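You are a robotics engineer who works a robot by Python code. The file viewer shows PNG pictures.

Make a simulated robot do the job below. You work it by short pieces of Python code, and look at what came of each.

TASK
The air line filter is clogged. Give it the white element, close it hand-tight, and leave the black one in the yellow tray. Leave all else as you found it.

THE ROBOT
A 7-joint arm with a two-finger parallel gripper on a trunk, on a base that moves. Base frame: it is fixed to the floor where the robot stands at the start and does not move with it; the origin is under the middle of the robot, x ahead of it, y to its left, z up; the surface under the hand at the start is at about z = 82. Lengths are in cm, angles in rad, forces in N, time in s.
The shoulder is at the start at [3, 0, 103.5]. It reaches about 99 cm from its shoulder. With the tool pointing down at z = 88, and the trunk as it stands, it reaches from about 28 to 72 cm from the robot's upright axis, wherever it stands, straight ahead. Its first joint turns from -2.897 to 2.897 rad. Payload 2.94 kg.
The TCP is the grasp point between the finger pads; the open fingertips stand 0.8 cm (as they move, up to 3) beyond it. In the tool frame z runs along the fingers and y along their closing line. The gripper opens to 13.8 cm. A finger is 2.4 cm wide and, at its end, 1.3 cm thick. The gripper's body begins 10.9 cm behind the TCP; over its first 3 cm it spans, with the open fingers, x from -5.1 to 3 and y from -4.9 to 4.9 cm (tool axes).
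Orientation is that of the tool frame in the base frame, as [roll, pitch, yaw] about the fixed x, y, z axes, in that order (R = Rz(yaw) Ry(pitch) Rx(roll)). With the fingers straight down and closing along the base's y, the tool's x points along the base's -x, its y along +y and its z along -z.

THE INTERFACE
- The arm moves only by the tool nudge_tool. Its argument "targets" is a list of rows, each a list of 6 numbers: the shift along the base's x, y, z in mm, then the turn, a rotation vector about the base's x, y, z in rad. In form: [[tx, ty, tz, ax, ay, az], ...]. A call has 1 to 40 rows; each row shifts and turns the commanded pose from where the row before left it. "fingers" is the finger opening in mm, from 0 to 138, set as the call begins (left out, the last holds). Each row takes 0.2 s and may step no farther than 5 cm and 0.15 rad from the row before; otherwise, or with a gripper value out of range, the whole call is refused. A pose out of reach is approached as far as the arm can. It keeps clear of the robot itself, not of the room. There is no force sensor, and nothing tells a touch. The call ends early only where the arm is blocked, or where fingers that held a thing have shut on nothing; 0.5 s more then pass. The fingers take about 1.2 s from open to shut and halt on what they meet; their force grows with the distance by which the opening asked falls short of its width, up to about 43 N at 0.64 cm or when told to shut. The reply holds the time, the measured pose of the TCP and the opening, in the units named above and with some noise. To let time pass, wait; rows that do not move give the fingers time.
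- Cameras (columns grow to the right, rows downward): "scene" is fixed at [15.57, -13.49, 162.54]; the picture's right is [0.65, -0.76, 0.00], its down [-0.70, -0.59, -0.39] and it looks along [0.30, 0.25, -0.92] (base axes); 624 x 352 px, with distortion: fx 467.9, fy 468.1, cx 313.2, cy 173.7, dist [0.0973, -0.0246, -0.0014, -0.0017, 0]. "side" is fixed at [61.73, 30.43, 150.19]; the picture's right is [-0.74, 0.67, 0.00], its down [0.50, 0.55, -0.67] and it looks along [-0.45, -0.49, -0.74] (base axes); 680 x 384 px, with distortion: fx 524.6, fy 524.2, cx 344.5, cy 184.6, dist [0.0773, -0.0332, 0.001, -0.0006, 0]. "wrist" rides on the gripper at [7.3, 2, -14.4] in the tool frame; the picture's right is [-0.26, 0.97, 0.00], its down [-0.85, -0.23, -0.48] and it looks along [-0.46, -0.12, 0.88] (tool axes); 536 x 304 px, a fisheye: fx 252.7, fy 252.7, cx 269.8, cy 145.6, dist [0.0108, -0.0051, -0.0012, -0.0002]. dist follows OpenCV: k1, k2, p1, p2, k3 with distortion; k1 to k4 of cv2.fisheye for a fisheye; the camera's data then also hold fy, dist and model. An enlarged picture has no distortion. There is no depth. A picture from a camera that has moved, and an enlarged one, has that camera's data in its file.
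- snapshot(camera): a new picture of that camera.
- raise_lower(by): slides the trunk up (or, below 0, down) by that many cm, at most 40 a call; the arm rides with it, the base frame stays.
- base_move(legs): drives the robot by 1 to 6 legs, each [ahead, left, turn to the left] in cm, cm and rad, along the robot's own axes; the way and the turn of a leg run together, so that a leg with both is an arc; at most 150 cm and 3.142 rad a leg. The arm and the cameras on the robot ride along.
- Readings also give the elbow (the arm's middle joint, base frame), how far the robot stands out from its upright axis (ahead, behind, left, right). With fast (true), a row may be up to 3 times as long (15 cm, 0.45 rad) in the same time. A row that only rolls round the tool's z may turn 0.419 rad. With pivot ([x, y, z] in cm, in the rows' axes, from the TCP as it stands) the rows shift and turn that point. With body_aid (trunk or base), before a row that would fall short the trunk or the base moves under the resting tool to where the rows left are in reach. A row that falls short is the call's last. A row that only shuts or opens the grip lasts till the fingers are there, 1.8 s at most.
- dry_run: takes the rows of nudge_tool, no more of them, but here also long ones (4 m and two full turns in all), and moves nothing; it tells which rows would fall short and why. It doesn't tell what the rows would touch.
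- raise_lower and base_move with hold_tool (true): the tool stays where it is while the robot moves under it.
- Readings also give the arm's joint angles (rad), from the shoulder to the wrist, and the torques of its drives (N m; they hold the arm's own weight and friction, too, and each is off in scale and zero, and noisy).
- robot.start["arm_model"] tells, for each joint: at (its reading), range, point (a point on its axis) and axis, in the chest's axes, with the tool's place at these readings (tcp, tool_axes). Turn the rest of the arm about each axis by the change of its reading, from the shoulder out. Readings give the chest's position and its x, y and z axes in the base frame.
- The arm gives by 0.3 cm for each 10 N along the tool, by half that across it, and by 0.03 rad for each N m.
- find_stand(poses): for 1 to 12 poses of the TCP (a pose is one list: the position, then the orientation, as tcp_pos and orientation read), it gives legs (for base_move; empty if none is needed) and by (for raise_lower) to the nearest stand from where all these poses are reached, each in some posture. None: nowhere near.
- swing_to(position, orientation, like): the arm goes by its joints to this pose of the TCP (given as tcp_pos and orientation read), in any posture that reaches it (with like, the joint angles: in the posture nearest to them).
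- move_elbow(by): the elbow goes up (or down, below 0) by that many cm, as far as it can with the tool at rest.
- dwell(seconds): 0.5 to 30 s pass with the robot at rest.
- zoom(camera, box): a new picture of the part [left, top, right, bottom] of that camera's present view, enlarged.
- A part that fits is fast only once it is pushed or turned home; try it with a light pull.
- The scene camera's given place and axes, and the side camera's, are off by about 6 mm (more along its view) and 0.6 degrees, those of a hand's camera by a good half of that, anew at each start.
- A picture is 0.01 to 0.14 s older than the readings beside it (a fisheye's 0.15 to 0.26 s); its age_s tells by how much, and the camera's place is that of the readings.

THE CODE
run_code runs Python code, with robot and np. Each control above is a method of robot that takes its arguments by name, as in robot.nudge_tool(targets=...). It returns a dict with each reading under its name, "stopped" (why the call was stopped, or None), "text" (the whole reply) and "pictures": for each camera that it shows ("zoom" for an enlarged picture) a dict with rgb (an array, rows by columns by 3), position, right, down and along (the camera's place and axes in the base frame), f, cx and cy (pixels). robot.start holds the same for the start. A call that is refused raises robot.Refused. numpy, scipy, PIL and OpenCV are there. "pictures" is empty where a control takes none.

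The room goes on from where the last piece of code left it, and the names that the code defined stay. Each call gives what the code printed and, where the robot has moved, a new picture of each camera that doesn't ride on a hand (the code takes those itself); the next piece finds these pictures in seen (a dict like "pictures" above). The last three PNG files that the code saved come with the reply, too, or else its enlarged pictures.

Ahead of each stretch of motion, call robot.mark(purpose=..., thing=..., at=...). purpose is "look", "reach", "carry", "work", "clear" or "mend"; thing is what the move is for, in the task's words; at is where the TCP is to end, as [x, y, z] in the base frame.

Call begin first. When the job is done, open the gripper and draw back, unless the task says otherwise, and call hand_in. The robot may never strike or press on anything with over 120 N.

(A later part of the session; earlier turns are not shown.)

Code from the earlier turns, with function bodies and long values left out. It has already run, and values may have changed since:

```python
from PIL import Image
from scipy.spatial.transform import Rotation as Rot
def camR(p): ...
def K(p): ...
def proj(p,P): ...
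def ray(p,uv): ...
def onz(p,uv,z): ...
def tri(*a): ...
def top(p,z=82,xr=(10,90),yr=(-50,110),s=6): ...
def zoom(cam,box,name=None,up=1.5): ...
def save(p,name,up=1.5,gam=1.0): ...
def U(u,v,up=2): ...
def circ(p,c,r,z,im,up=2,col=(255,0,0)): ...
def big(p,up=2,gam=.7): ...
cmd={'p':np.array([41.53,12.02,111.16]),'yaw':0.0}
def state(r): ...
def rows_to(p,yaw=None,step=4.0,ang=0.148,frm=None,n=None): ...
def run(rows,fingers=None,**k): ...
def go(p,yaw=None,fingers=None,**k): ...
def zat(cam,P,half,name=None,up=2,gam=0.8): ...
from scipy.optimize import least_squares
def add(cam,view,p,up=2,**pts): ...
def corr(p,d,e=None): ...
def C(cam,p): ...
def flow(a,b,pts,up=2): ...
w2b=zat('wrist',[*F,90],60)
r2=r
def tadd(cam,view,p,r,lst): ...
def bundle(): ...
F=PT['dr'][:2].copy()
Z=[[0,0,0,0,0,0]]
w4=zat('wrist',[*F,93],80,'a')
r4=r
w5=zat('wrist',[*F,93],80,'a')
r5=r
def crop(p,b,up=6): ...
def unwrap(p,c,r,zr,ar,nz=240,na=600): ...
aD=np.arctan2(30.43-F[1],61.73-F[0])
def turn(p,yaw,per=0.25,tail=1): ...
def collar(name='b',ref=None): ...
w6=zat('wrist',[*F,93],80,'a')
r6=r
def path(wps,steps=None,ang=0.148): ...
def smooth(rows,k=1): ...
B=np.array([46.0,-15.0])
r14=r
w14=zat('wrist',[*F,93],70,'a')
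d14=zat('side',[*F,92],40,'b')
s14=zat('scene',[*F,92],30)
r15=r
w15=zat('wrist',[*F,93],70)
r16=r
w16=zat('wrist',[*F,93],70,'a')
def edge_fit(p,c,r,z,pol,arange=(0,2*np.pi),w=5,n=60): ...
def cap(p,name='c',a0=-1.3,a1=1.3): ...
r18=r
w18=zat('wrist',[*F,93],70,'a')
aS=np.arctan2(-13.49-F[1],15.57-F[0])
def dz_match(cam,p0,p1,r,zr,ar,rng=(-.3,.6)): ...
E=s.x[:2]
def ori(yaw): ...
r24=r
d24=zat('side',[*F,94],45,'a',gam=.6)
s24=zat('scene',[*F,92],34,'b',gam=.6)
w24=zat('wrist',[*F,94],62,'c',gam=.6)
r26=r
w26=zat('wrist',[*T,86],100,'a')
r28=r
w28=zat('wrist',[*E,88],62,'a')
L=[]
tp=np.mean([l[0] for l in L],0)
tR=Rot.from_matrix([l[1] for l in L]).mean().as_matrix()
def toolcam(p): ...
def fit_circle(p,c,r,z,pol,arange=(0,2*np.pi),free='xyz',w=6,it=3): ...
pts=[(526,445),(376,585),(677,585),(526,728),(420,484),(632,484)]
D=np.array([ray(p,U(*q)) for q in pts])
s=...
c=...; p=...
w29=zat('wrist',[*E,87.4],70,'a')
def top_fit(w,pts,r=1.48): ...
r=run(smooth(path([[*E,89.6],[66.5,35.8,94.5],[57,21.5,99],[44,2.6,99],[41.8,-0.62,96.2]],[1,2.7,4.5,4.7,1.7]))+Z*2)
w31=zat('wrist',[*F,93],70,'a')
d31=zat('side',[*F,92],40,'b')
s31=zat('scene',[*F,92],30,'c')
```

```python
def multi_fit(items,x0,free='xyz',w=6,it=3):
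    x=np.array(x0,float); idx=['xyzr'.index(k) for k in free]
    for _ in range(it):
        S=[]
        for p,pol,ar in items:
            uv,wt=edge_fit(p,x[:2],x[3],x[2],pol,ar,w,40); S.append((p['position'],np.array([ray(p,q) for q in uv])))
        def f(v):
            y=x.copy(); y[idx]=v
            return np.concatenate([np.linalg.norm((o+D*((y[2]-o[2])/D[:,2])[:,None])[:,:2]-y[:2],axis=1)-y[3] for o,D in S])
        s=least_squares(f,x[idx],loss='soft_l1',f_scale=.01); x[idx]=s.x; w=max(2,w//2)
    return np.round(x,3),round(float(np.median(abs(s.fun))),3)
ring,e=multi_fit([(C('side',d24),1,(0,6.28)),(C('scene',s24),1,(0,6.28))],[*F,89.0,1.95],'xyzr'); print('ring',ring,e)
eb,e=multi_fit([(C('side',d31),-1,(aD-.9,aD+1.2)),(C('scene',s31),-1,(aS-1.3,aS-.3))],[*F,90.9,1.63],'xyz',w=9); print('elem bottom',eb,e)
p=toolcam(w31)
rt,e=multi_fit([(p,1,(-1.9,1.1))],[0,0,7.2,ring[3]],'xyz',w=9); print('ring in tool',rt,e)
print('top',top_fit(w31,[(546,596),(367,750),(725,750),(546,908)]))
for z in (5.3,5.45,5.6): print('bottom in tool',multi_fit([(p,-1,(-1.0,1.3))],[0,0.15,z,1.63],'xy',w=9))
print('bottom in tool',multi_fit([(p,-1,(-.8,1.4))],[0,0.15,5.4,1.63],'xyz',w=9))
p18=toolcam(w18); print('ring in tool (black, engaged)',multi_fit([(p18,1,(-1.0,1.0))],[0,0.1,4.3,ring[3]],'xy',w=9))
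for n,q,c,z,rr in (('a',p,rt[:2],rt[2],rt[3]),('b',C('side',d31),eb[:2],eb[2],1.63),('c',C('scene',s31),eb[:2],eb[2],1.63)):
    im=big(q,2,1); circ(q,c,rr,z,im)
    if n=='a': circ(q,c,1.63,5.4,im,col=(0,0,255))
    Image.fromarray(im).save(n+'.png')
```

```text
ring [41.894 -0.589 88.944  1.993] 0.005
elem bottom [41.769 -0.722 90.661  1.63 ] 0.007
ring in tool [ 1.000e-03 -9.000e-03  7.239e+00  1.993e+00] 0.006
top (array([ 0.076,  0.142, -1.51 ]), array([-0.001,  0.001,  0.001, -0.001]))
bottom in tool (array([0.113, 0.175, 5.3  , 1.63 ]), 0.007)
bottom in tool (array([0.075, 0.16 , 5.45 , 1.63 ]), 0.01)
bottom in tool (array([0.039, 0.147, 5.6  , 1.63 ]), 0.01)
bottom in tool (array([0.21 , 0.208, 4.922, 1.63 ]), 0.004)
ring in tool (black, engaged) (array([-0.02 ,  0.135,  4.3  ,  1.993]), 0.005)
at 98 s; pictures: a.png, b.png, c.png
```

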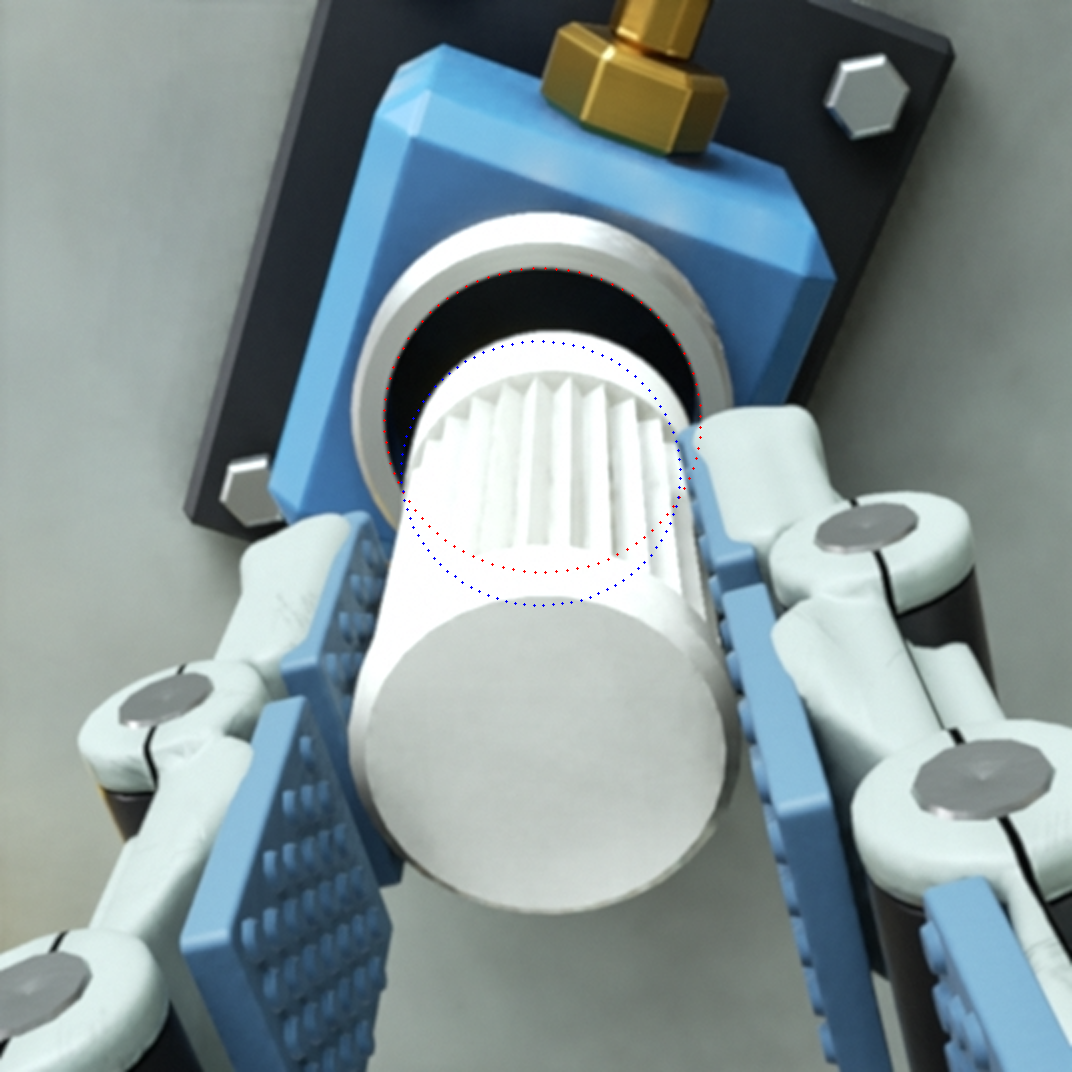

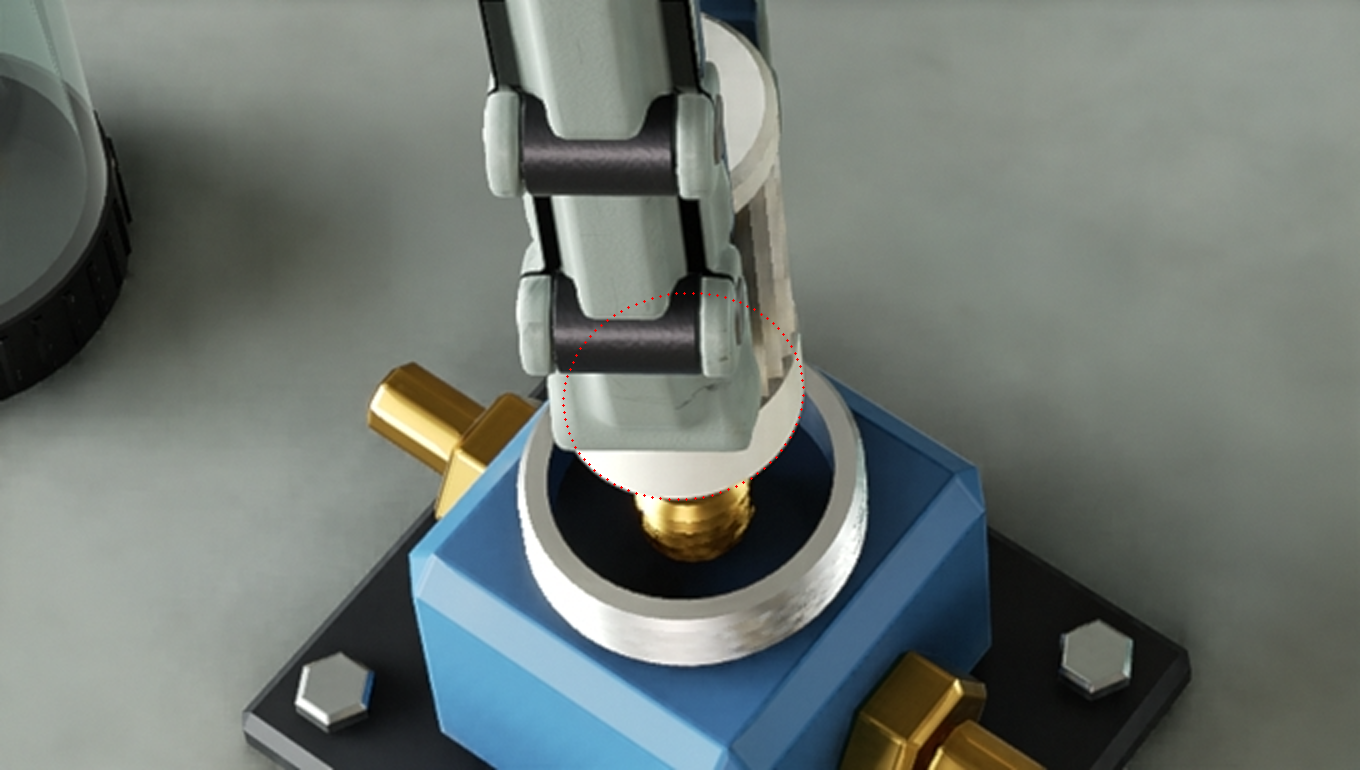

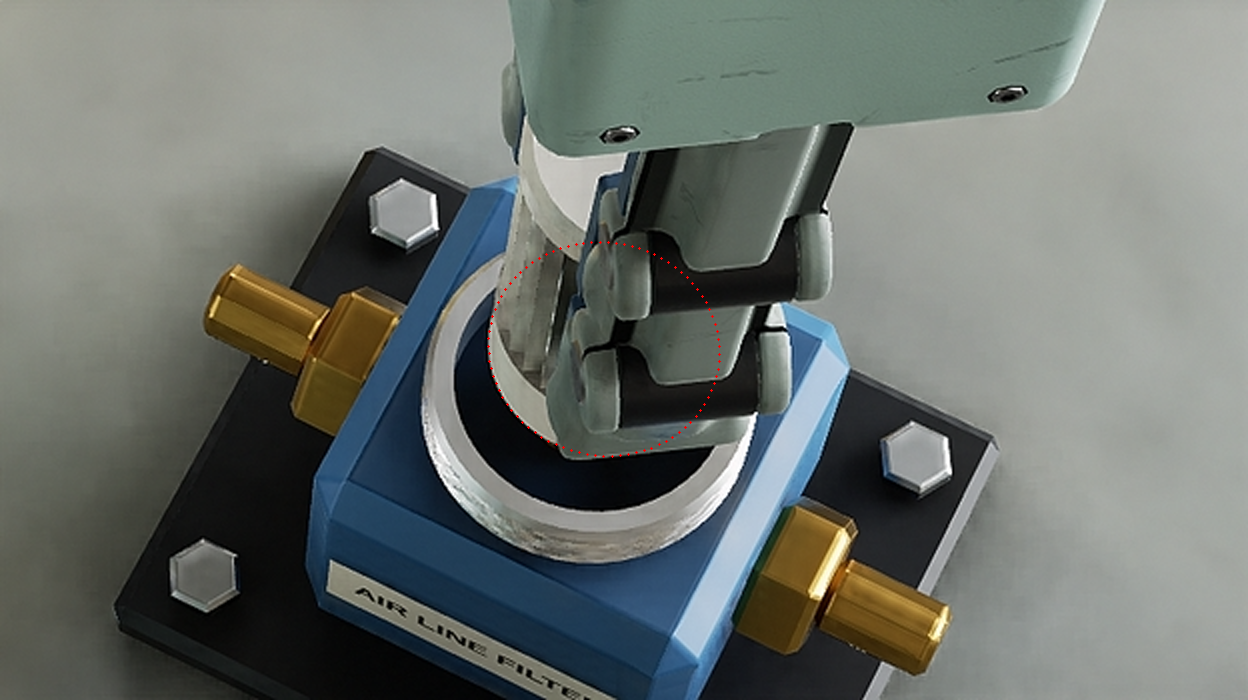

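```python
r=run([[1.0,1.5,-6,0,0,0],[0,0,-5,0,0,0],[0,0,-4,0,0,0],[0,0,-3,0,0,0],[0,0,-3,0,0,0]]+Z); r32=r
if r['joint torques'][1]<-8.5:
    r=run([[0,0,-2.5,0,0,0]]*2+Z); r32=r
w32=zat('wrist',[*F,93],70,'a'); d32=zat('side',[*F,92],40,'b'); s32=zat('scene',[*F,92],30,'c')
```

```text
t 99.4 tcp [41.86, -0.37, 94.23] yaw 2.393 z [-0.0061  0.0008] open 3.23 stopped None
   q [0.557, 0.094, -0.035, 2.098, 0.0, 0.955, -2.784] tau [-0.73, -9.77, -0.33, -7.43, 0.31, -0.12, 0.05] base [4.44, 13.23, 0.204]
   cmd [41.9  -0.47 94.1 ] 2.4
t 100.1 tcp [41.85, -0.53, 93.97] yaw 2.393 z [-0.0033  0.0009] open 3.23 stopped None
   q [0.559, 0.099, -0.037, 2.103, 0.003, 0.942, -2.789] tau [-0.64, -8.69, 0.06, -6.71, 0.44, -0.45, 0.0] base [4.44, 13.24, 0.204]
   cmd [41.9  -0.47 93.6 ] 2.4
at 100 s; pictures: scene, side, a.png, b.png, c.png
```

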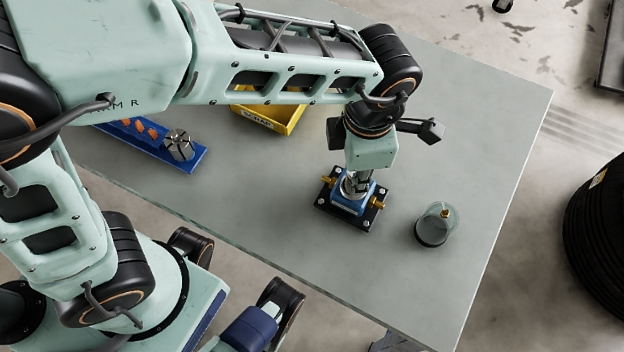

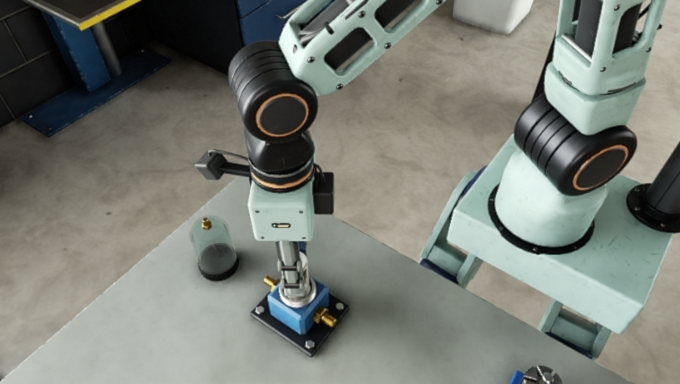

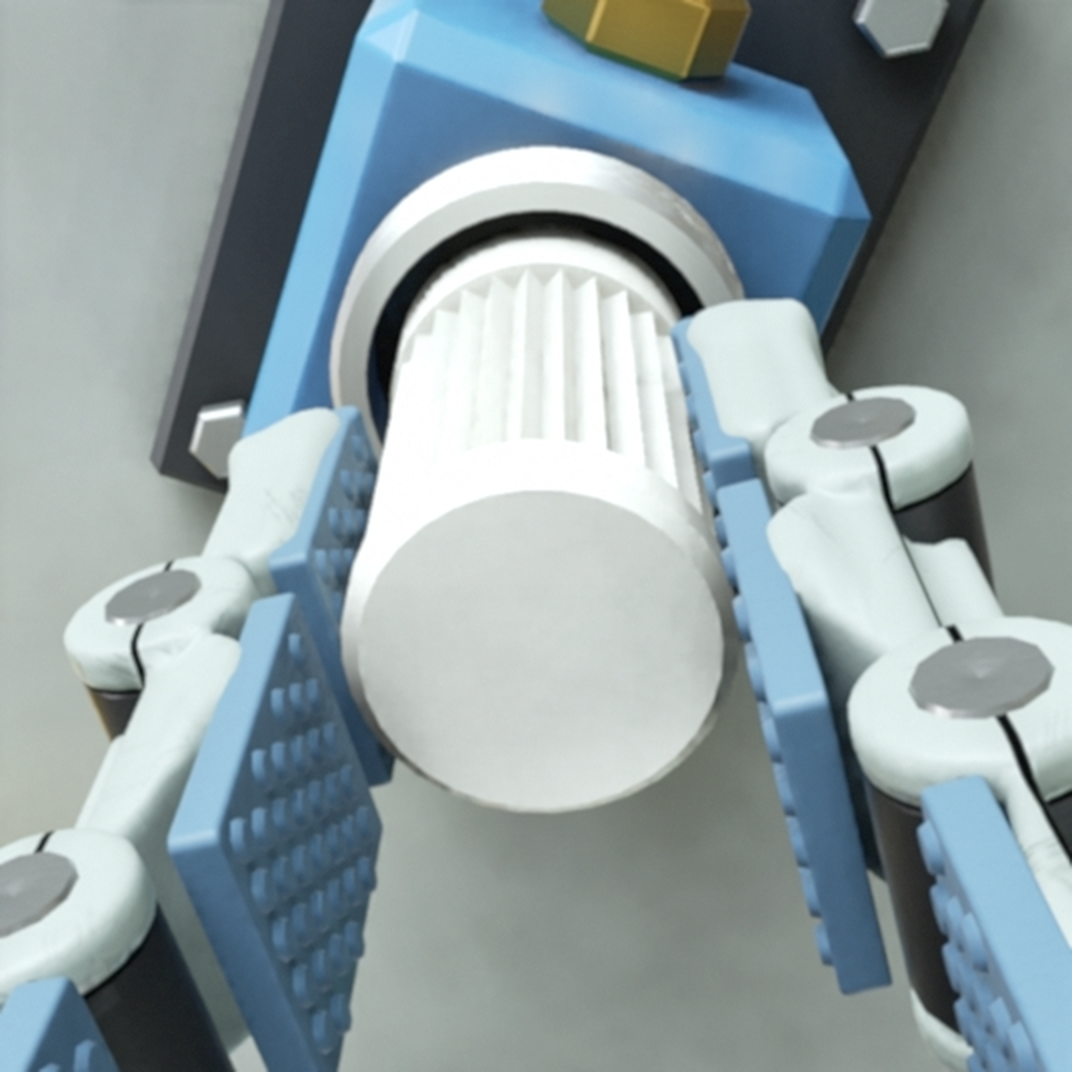

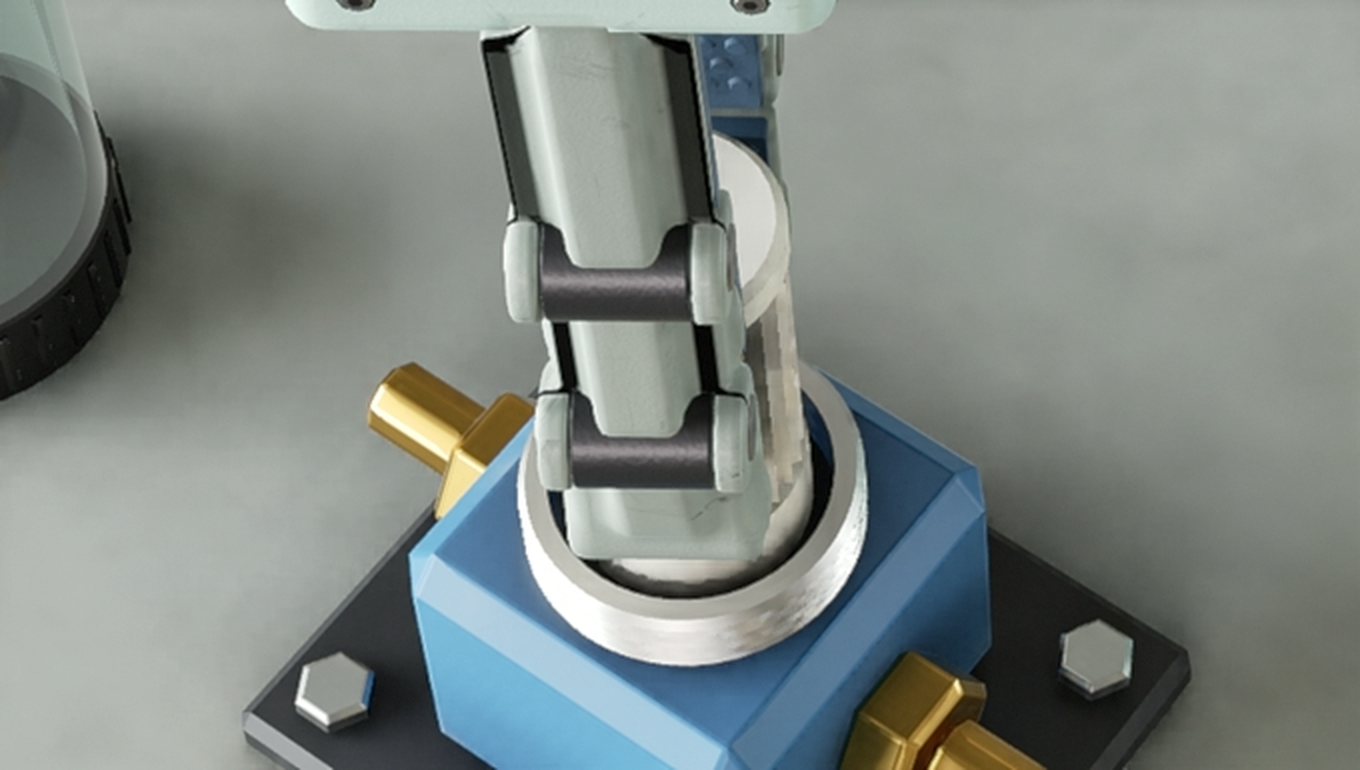

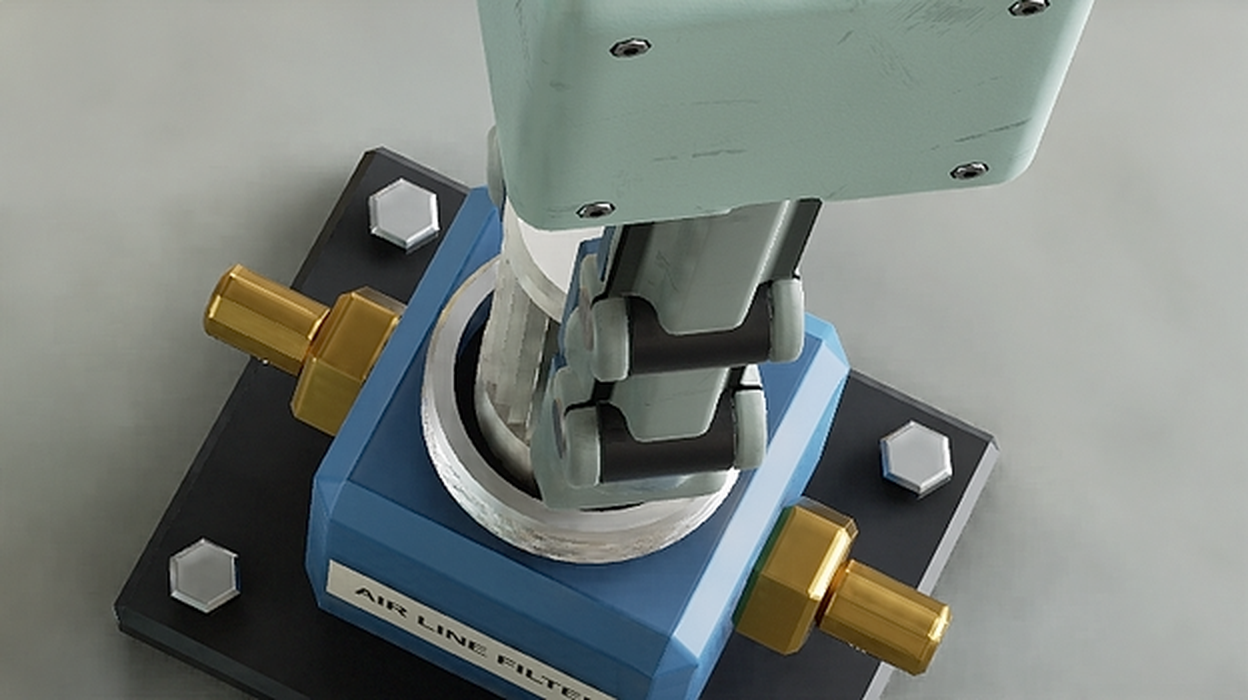

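```python
robot.mark(purpose='work',thing='white element (screw on)',at=[41.88,-0.5,93.5])
r=run([[0,0,-.5,0,0,-.08],[0,0,-.5,0,0,-.16]]+rows_to([41.88,-0.5,93.36],-3.2,ang=.27,frm=dict(p=cmd['p']-[0,0,.1],yaw=2.16))+Z); r33=r
w33=zat('wrist',[*F,93],70,'a'); d33=zat('side',[*F,92],40,'b'); s33=zat('scene',[*F,92],30)
def capview(lst,name='c'):
    rows=[]
    for cam,a0,k in (('side',aD,0),('scene',aS,1)):
        im=np.hstack([unwrap(C(cam,q[k]),F,1.63,(93,96),(a0-1.2,a0+1.2),300,400)[0] for q in lst]).copy()
        for z in np.arange(93.5,96,.5): im[int((96-z)*100),::6]=(255,0,0)
        rows.append(im)
    save(np.vstack(rows),name,1,.9)
capview([(d14,s14),(d32,s32),(d33,s33)])
```

```text
t 104.9 tcp [41.91, -0.51, 93.74] yaw 3.081 z [-0.0042 -0.0023] open 3.23 stopped None
   q [0.18, 0.112, -0.436, 2.105, 0.056, 0.941, 2.754] tau [-0.94, -7.14, -0.33, -6.58, 0.66, -0.78, 0.03] base [4.44, 13.24, 0.204]
   cmd [41.88 -0.5  93.36] -3.2
at 105 s; pictures: scene, side, a.png, b.png, c.png
```

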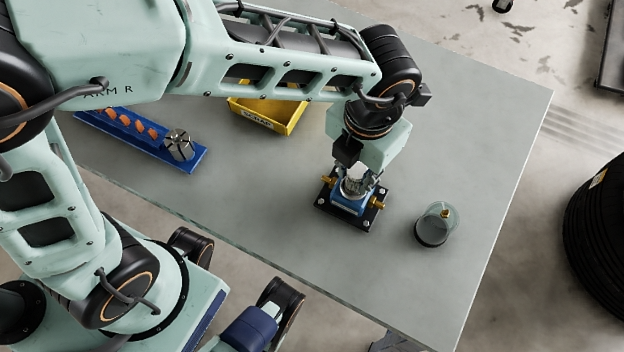

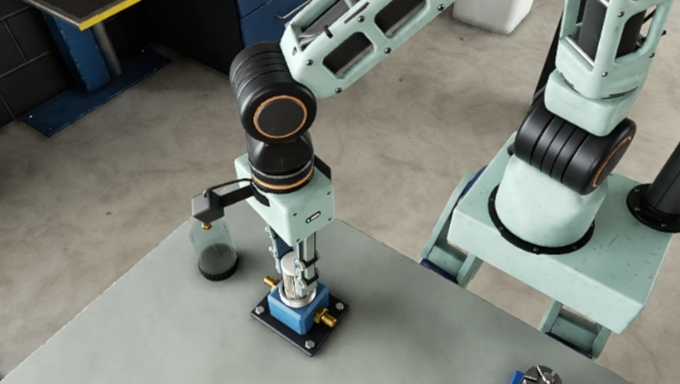

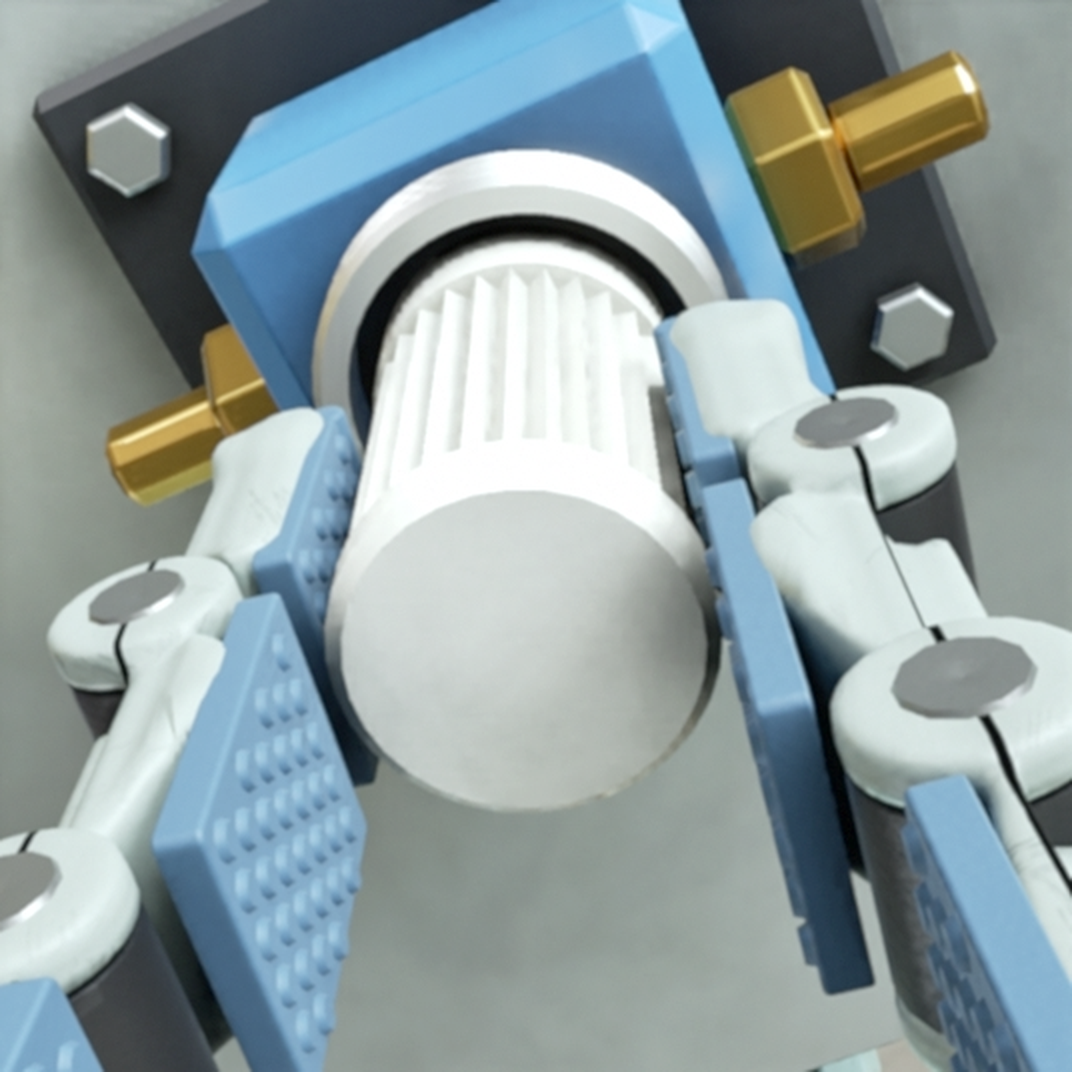

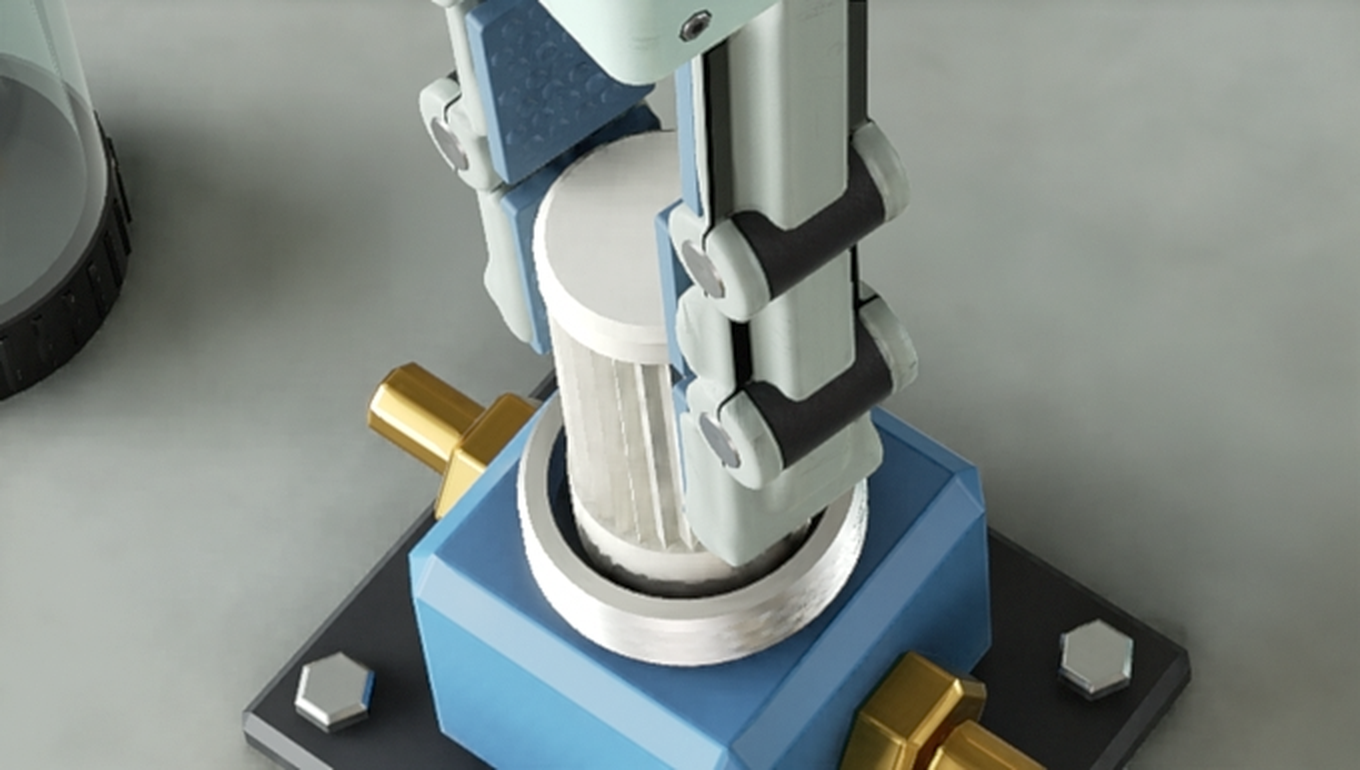

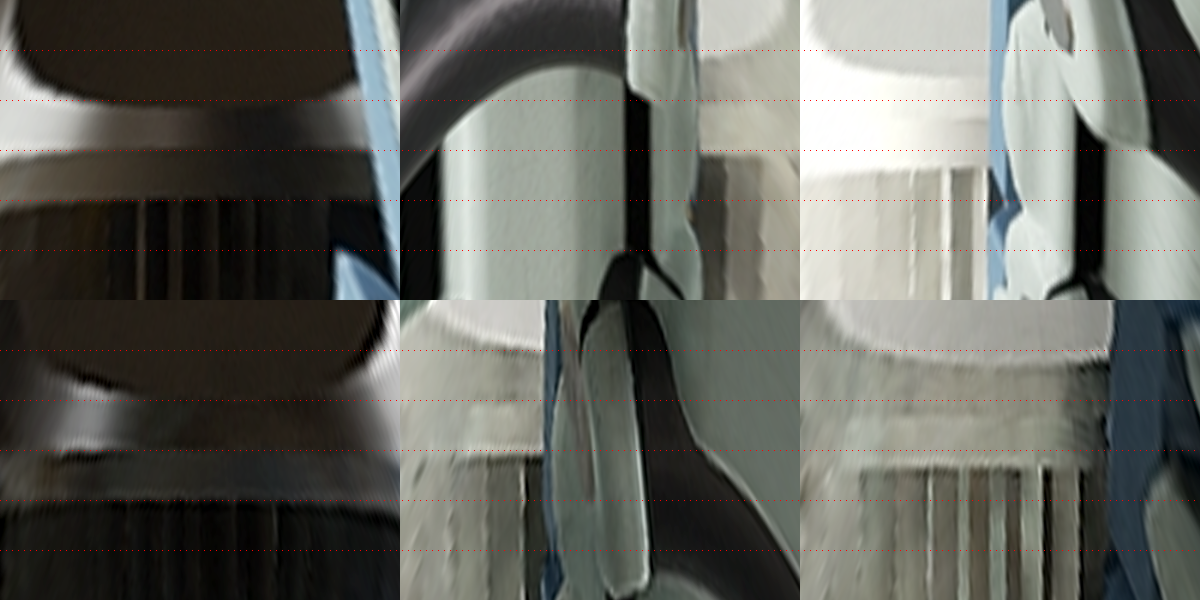

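```python
robot.mark(purpose='work',thing='white element (screw on)',at=[41.88,-0.5,93.3])
views=[(d14,s14)]
for k in range(2):
    zc=93.45-0.13*k
    dz=(zc-cmd['p'][2])*10
    r=run([[0,0,dz,0,0,0]]+Z+[[0,0,0,0,0,0.4]]*14,fingers=48)
    r=run(Z,fingers=0)
    r=turn([41.88,-0.5,zc-0.2],-3.2,per=0.28)
    views.append((zat('side',[*F,92],40),zat('scene',[*F,92],30)))
    if abs(r['joint torques'][6])>0.15: break
w35=zat('wrist',[*F,93],70,'a'); d35,s35=views[-1]
capview(views)
```

```text
t 108.7 tcp [41.8, -0.34, 93.52] yaw 2.395 z [-0.004   0.0001] open 4.78 stopped None
   q [0.529, 0.103, -0.066, 2.108, 0.009, 0.934, -2.796] tau [-0.63, -9.34, -0.39, -7.11, 0.1, -0.14, -0.02] base [4.44, 13.24, 0.204]
   cmd [41.88 -0.5  93.45] 2.4
t 109.5 tcp [41.81, -0.44, 93.51] yaw 2.395 z [-0.0053 -0.0013] open 3.18 stopped None
   q [0.527, 0.105, -0.068, 2.108, 0.005, 0.934, -2.794] tau [-0.93, -9.8, 0.24, -7.82, 0.62, -0.34, 0.03] base [4.44, 13.23, 0.204]
   cmd [41.88 -0.5  93.45] 2.4
t 113.9 tcp [41.74, -0.54, 93.42] yaw 3.073 z [-0.0042 -0.0023] open 3.18 stopped None
   q [0.145, 0.119, -0.473, 2.112, 0.061, 0.929, 2.759] tau [-1.76, -8.09, 0.35, -7.14, 1.04, -0.42, 0.05] base [4.44, 13.24, 0.204]
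   cmd [41.88 -0.5  93.25] -3.2
t 118.0 tcp [42.07, -0.35, 93.45] yaw 2.397 z [-0.0048  0.0022] open 4.77 stopped None
   q [0.518, 0.11, -0.077, 2.107, 0.01, 0.929, -2.798] tau [0.08, -9.86, -1.06, -7.48, 0.11, -0.07, 0.06] base [4.44, 13.24, 0.204]
   cmd [41.88 -0.5  93.32] 2.4
t 118.7 tcp [41.83, -0.56, 93.33] yaw 2.397 z [-0.0061  0.0007] open 3.29 stopped None
   q [0.518, 0.11, -0.079, 2.107, 0.007, 0.929, -2.796] tau [-0.98, -10.1, 0.37, -7.83, 0.78, -0.42, 0.05] base [4.44, 13.23, 0.204]
   cmd [41.88 -0.5  93.32] 2.4
t 123.1 tcp [41.93, -0.52, 93.26] yaw 3.077 z [ 0.0008 -0.0027] open 3.29 stopped None
   q [0.126, 0.119, -0.494, 2.117, 0.066, 0.918, 2.752] tau [-0.73, -8.77, -0.79, -6.56, 0.36, 0.59, 0.07] base [4.44, 13.23, 0.204]
   cmd [41.88 -0.5  93.12] -3.2
at 123 s; pictures: scene, side, a.png, c.png
```

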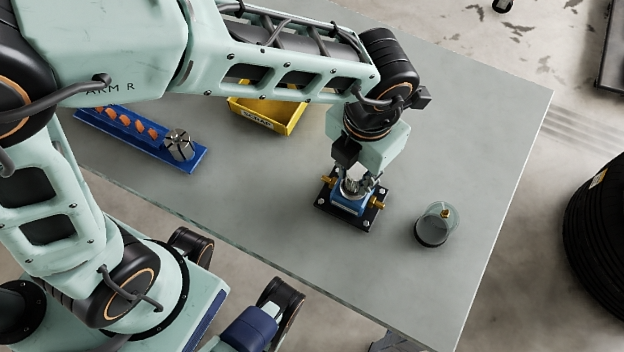

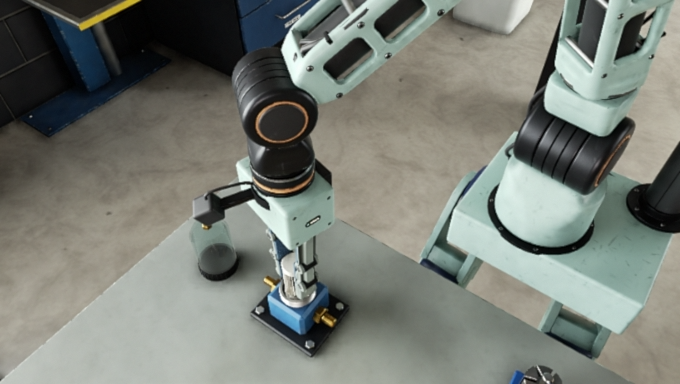

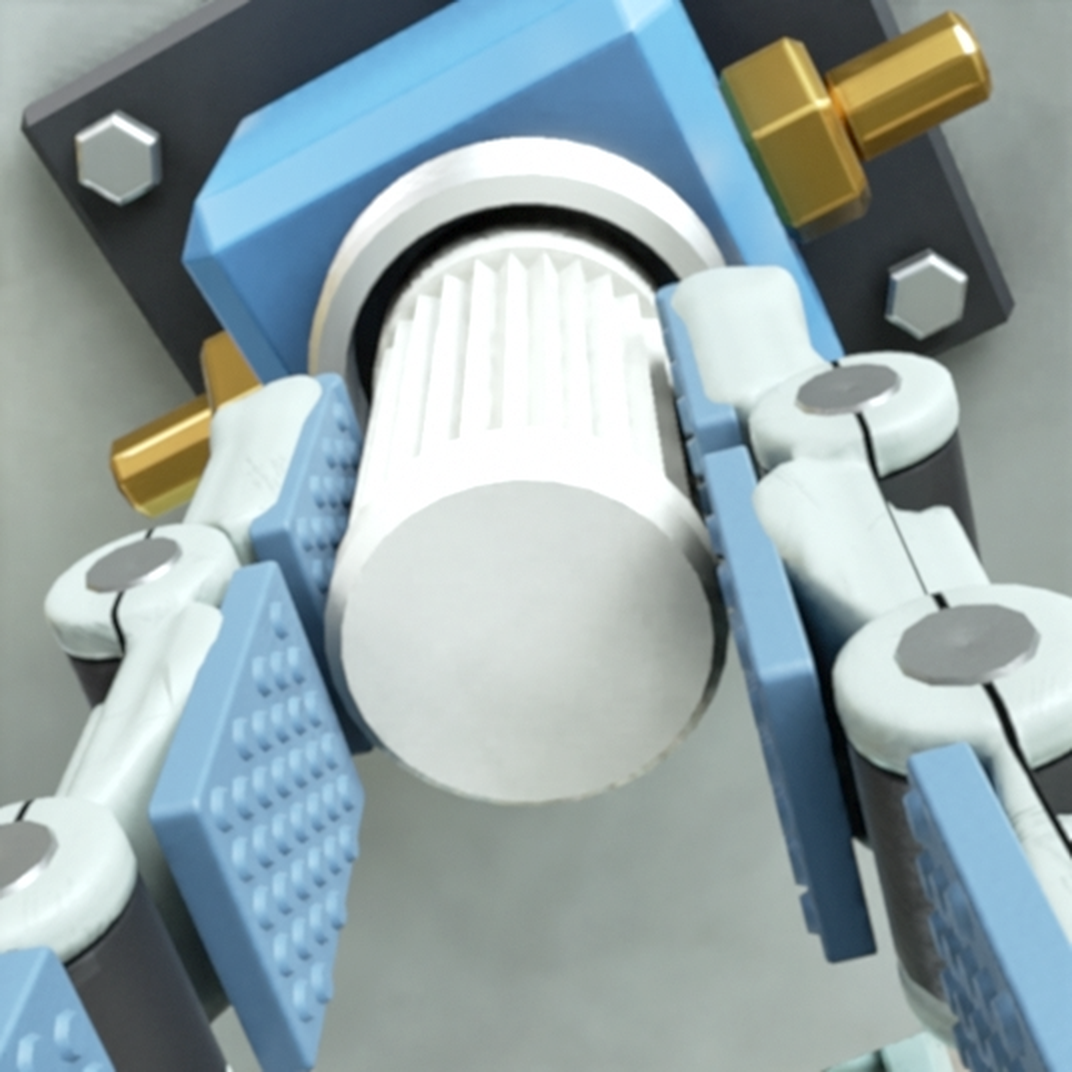

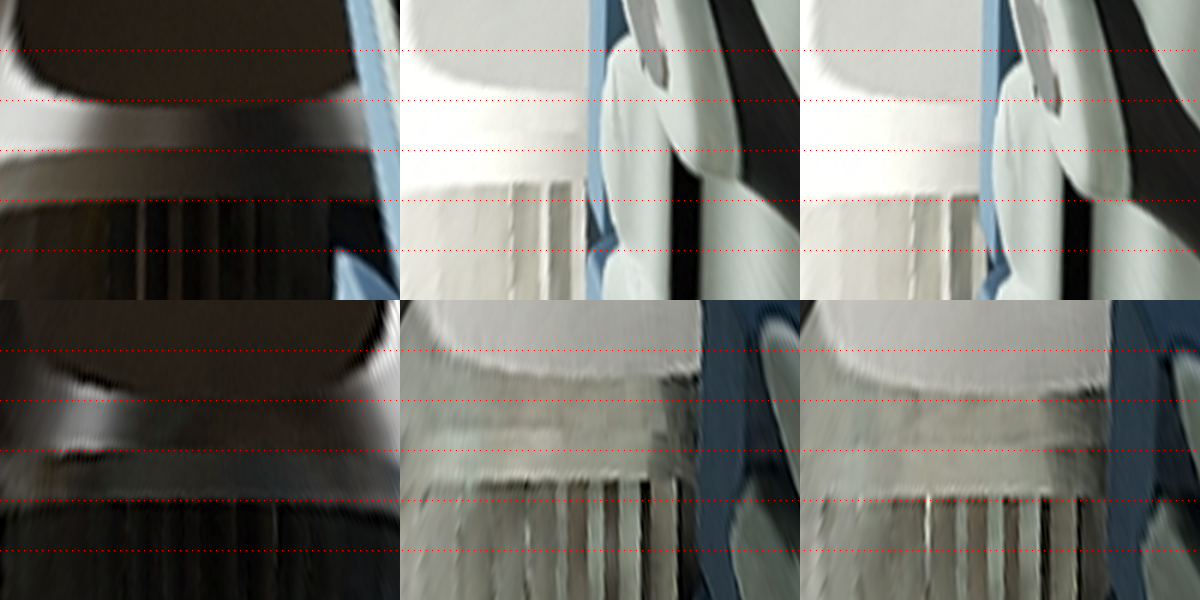

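```python
robot.mark(purpose='work',thing='white element (screw home)',at=[41.88,-0.5,93.1])
r=run([[0,0,0.8,0,0,0]]+Z+[[0,-.5/14,0,0,0,0.4]]*14,fingers=48)
r=run(Z,fingers=0)
wA=zoom('wrist',[198,60,338,200])
r=turn([41.88,-0.52,93.08],0.9,per=0.25,tail=0)
log=[]
for k in range(10):
    log.append((round(cmd['yaw'],2),r['joint torques'][6]))
    if r['joint torques'][6]>0.27: break
    r=run([[0,0,0,0,0,-0.15 if r['joint torques'][6]<0.13 else -0.08]])
print(log)
wB=zoom('wrist',[198,60,338,200]); save(np.hstack([wA['rgb'],wB['rgb']]),'a',1.3,2)
d36=zat('side',[*F,92],40); s36=zat('scene',[*F,92],30); capview([(d14,s14),(d35,s35),(d36,s36)])
```

```text
t 127.2 tcp [41.92, -0.41, 93.3] yaw 2.403 z [-0.0032 -0.0006] open 4.85 stopped None
   q [0.51, 0.112, -0.087, 2.108, 0.009, 0.925, -2.806] tau [0.46, -9.59, -0.86, -7.42, 0.17, -0.03, 0.02] base [4.44, 13.24, 0.204]
   cmd [41.88 -0.55 93.2 ] 2.4
t 127.9 tcp [41.93, -0.43, 93.29] yaw 2.396 z [-0.0039 -0.0013] open 3.3 stopped None
   q [0.508, 0.108, -0.087, 2.112, 0.007, 0.925, -2.794] tau [-0.7, -9.72, -0.17, -7.88, 0.55, -0.2, 0.06] base [4.44, 13.23, 0.204]
   cmd [41.88 -0.55 93.2 ] 2.4
t 129.7 tcp [41.9, -0.51, 93.24] yaw 0.896 z [-0.0019  0.0002] open 3.3 stopped None
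   q [0.408, 0.112, -0.195, 2.112, 0.028, 0.923, -1.314] tau [-1.65, -8.88, 0.56, -6.45, 0.98, 0.06, 0.05] base [4.44, 13.23, 0.204]
   cmd [41.88 -0.52 93.08] 0.9
t 130.2 tcp [41.91, -0.52, 93.24] yaw 0.752 z [-0.004  -0.0002] open 3.3 stopped None
   q [0.398, 0.113, -0.206, 2.11, 0.028, 0.925, -1.171] tau [-2.01, -8.68, 0.62, -7.93, 1.14, -0.59, 0.08] base [4.44, 13.23, 0.204]
   cmd [41.88 -0.52 93.08] 0.75
t 130.8 tcp [41.91, -0.52, 93.23] yaw 0.607 z [-0.0031  0.001 ] open 3.3 stopped None
   q [0.389, 0.113, -0.216, 2.11, 0.03, 0.925, -1.026] tau [-1.09, -8.73, 0.0, -7.48, 0.84, -0.43, 0.17] base [4.44, 13.24, 0.204]
   cmd [41.88 -0.52 93.08] 0.6
t 131.3 tcp [41.91, -0.52, 93.23] yaw 0.524 z [-0.0043 -0.0006] open 3.3 stopped None
   q [0.382, 0.113, -0.222, 2.11, 0.03, 0.923, -0.944] tau [-1.36, -8.94, 0.34, -6.65, 1.12, -0.03, 0.16] base [4.44, 13.23, 0.204]
   cmd [41.88 -0.52 93.08] 0.52
t 131.8 tcp [41.91, -0.53, 93.23] yaw 0.446 z [-0.0025  0.0006] open 3.3 stopped None
   q [0.377, 0.113, -0.227, 2.11, 0.03, 0.923, -0.866] tau [-1.3, -8.83, 0.11, -6.72, 1.17, 0.09, 0.27] base [4.44, 13.23, 0.204]
   cmd [41.88 -0.52 93.08] 0.44
t 132.3 tcp [41.92, -0.53, 93.23] yaw 0.363 z [-0.0034  0.0004] open 3.3 stopped None
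   q [0.372, 0.115, -0.234, 2.108, 0.031, 0.925, -0.789] tau [-1.09, -9.07, -0.19, -7.24, 0.9, -0.33, 0.23] base [4.44, 13.24, 0.204]
   cmd [41.88 -0.52 93.08] 0.36
t 132.8 tcp [41.96, -0.42, 93.15] yaw 0.289 z [0.0008 0.0009] open 3.25 stopped None
   q [0.367, 0.113, -0.239, 2.112, 0.033, 0.92, -0.714] tau [0.3, -9.11, -1.07, -6.6, 0.63, -0.13, 0.33] base [4.44, 13.24, 0.204]
   cmd [41.88 -0.52 93.08] 0.28
[(np.float64(0.9), 0.05), (np.float64(0.75), 0.08), (np.float64(0.6), 0.17), (np.float64(0.52), 0.16), (np.float64(0.44), 0.27), (np.float64(0.36), 0.23), (np.float64(0.28), 0.33)]
at 133 s; pictures: scene, side, a.png, c.png
```

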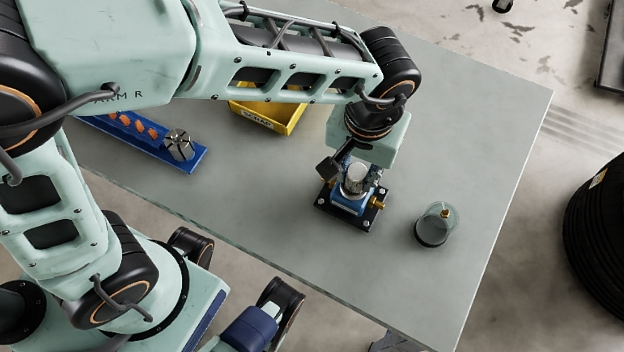

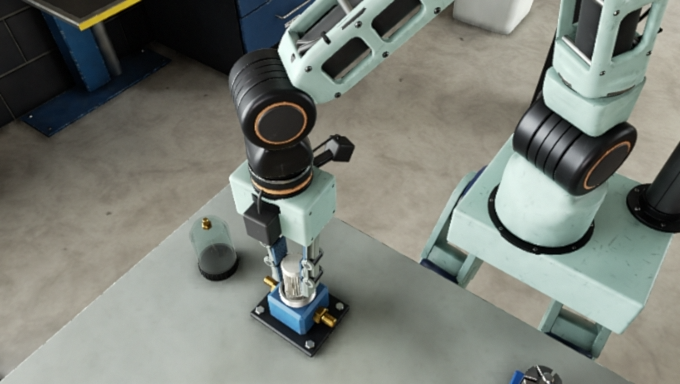

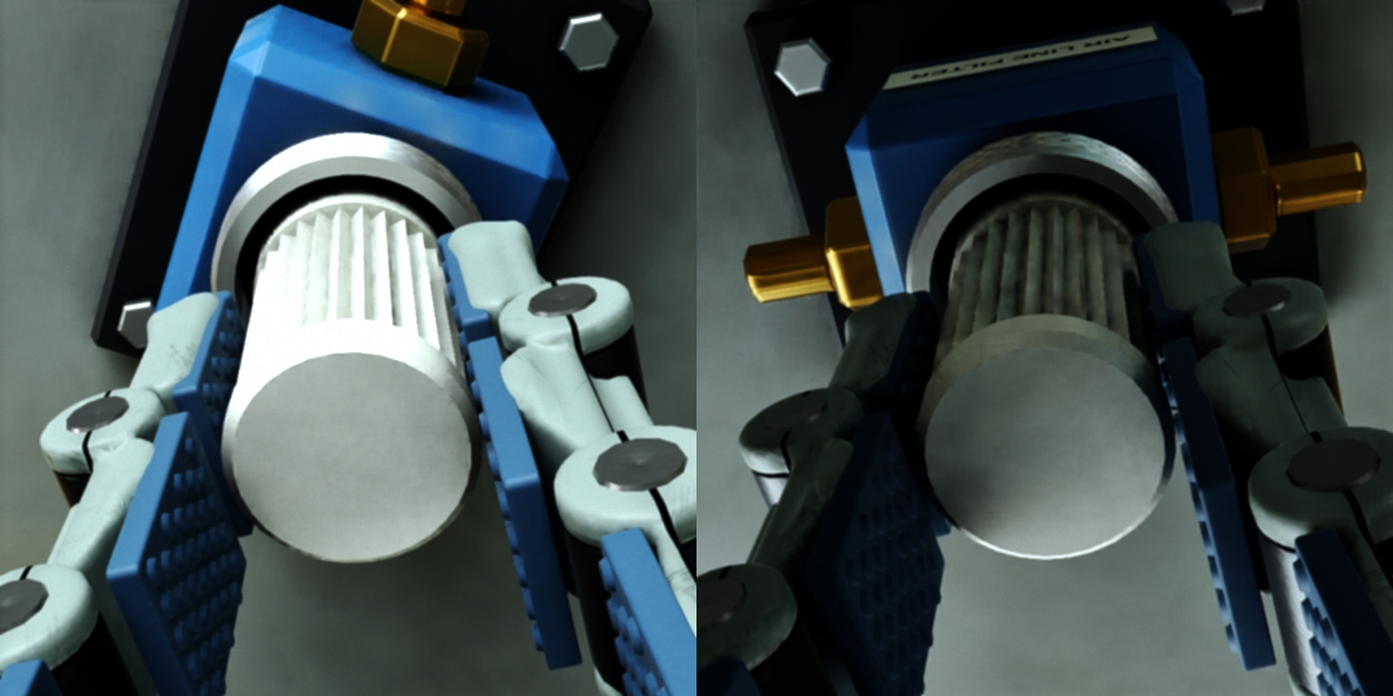

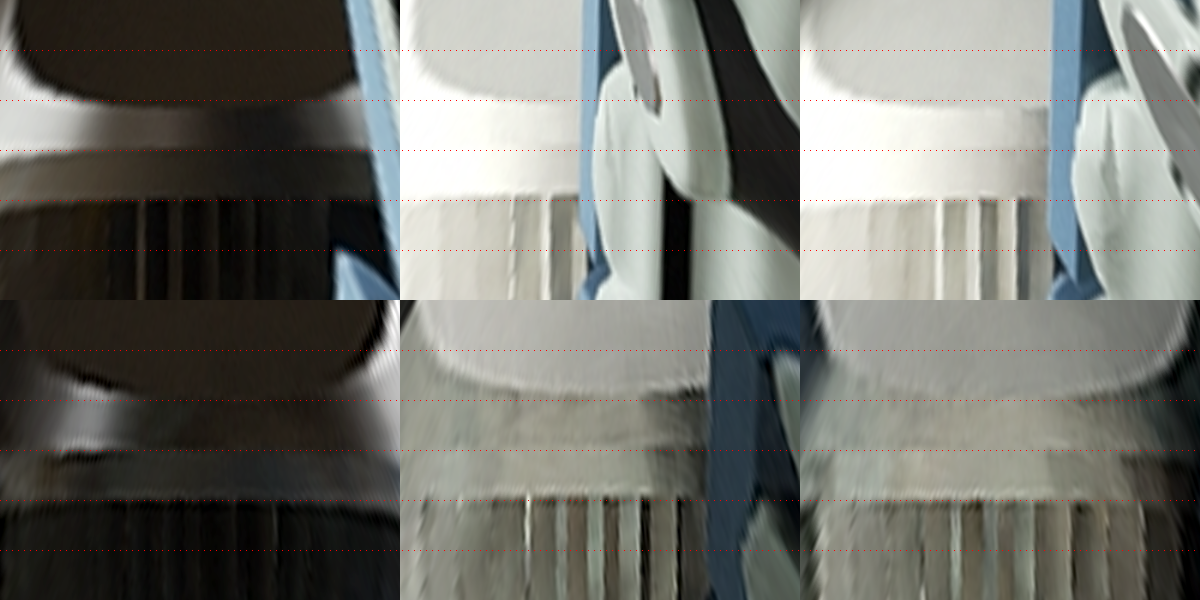

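```python
robot.mark(purpose='work',thing='white element (light pull check)',at=[41.88,-0.52,93.3])
r=run([[0,0,3,0,0,0]]*2+Z); r37=r
d37=zat('side',[*F,92],40); s37=zat('scene',[*F,92],30)
print(dz_match('side',d36,d37,1.63,(93.8,95.2),(aD-1.0,aD-0.2)),dz_match('scene',s36,s37,1.63,(93.6,95.4),(aS-0.9,aS+0.2)))
sB=zat('scene',[*B,88],34,'a'); dB=zat('side',[*B,88],38,'b')
aDB=np.arctan2(30.43-B[1],61.73-B[0]); aSB=np.arctan2(-13.49-B[1],15.57-B[0])
print(multi_fit([(C('side',dB),1,(aDB-1.2,aDB+1.2)),(C('scene',sB),1,(aSB-1.2,aSB+1.2))],[*B,82.25,2.87],'xyz',w=10))
```

```text
t 133.5 tcp [41.95, -0.42, 93.15] yaw 0.287 z [0.0027 0.0014] open 3.25 stopped None
   q [0.367, 0.106, -0.241, 2.117, 0.035, 0.918, -0.714] tau [-0.05, -13.17, -0.75, -9.13, 0.73, 1.03, 0.37] base [4.45, 13.23, 0.204]
   cmd [41.88 -0.52 93.68] 0.28
[0.993 0.005] [ 0.984 -0.005]
(array([ 46.017, -14.98 ,  82.207,   2.87 ]), 0.013)
at 134 s; pictures: scene, side, a.png, b.png
```

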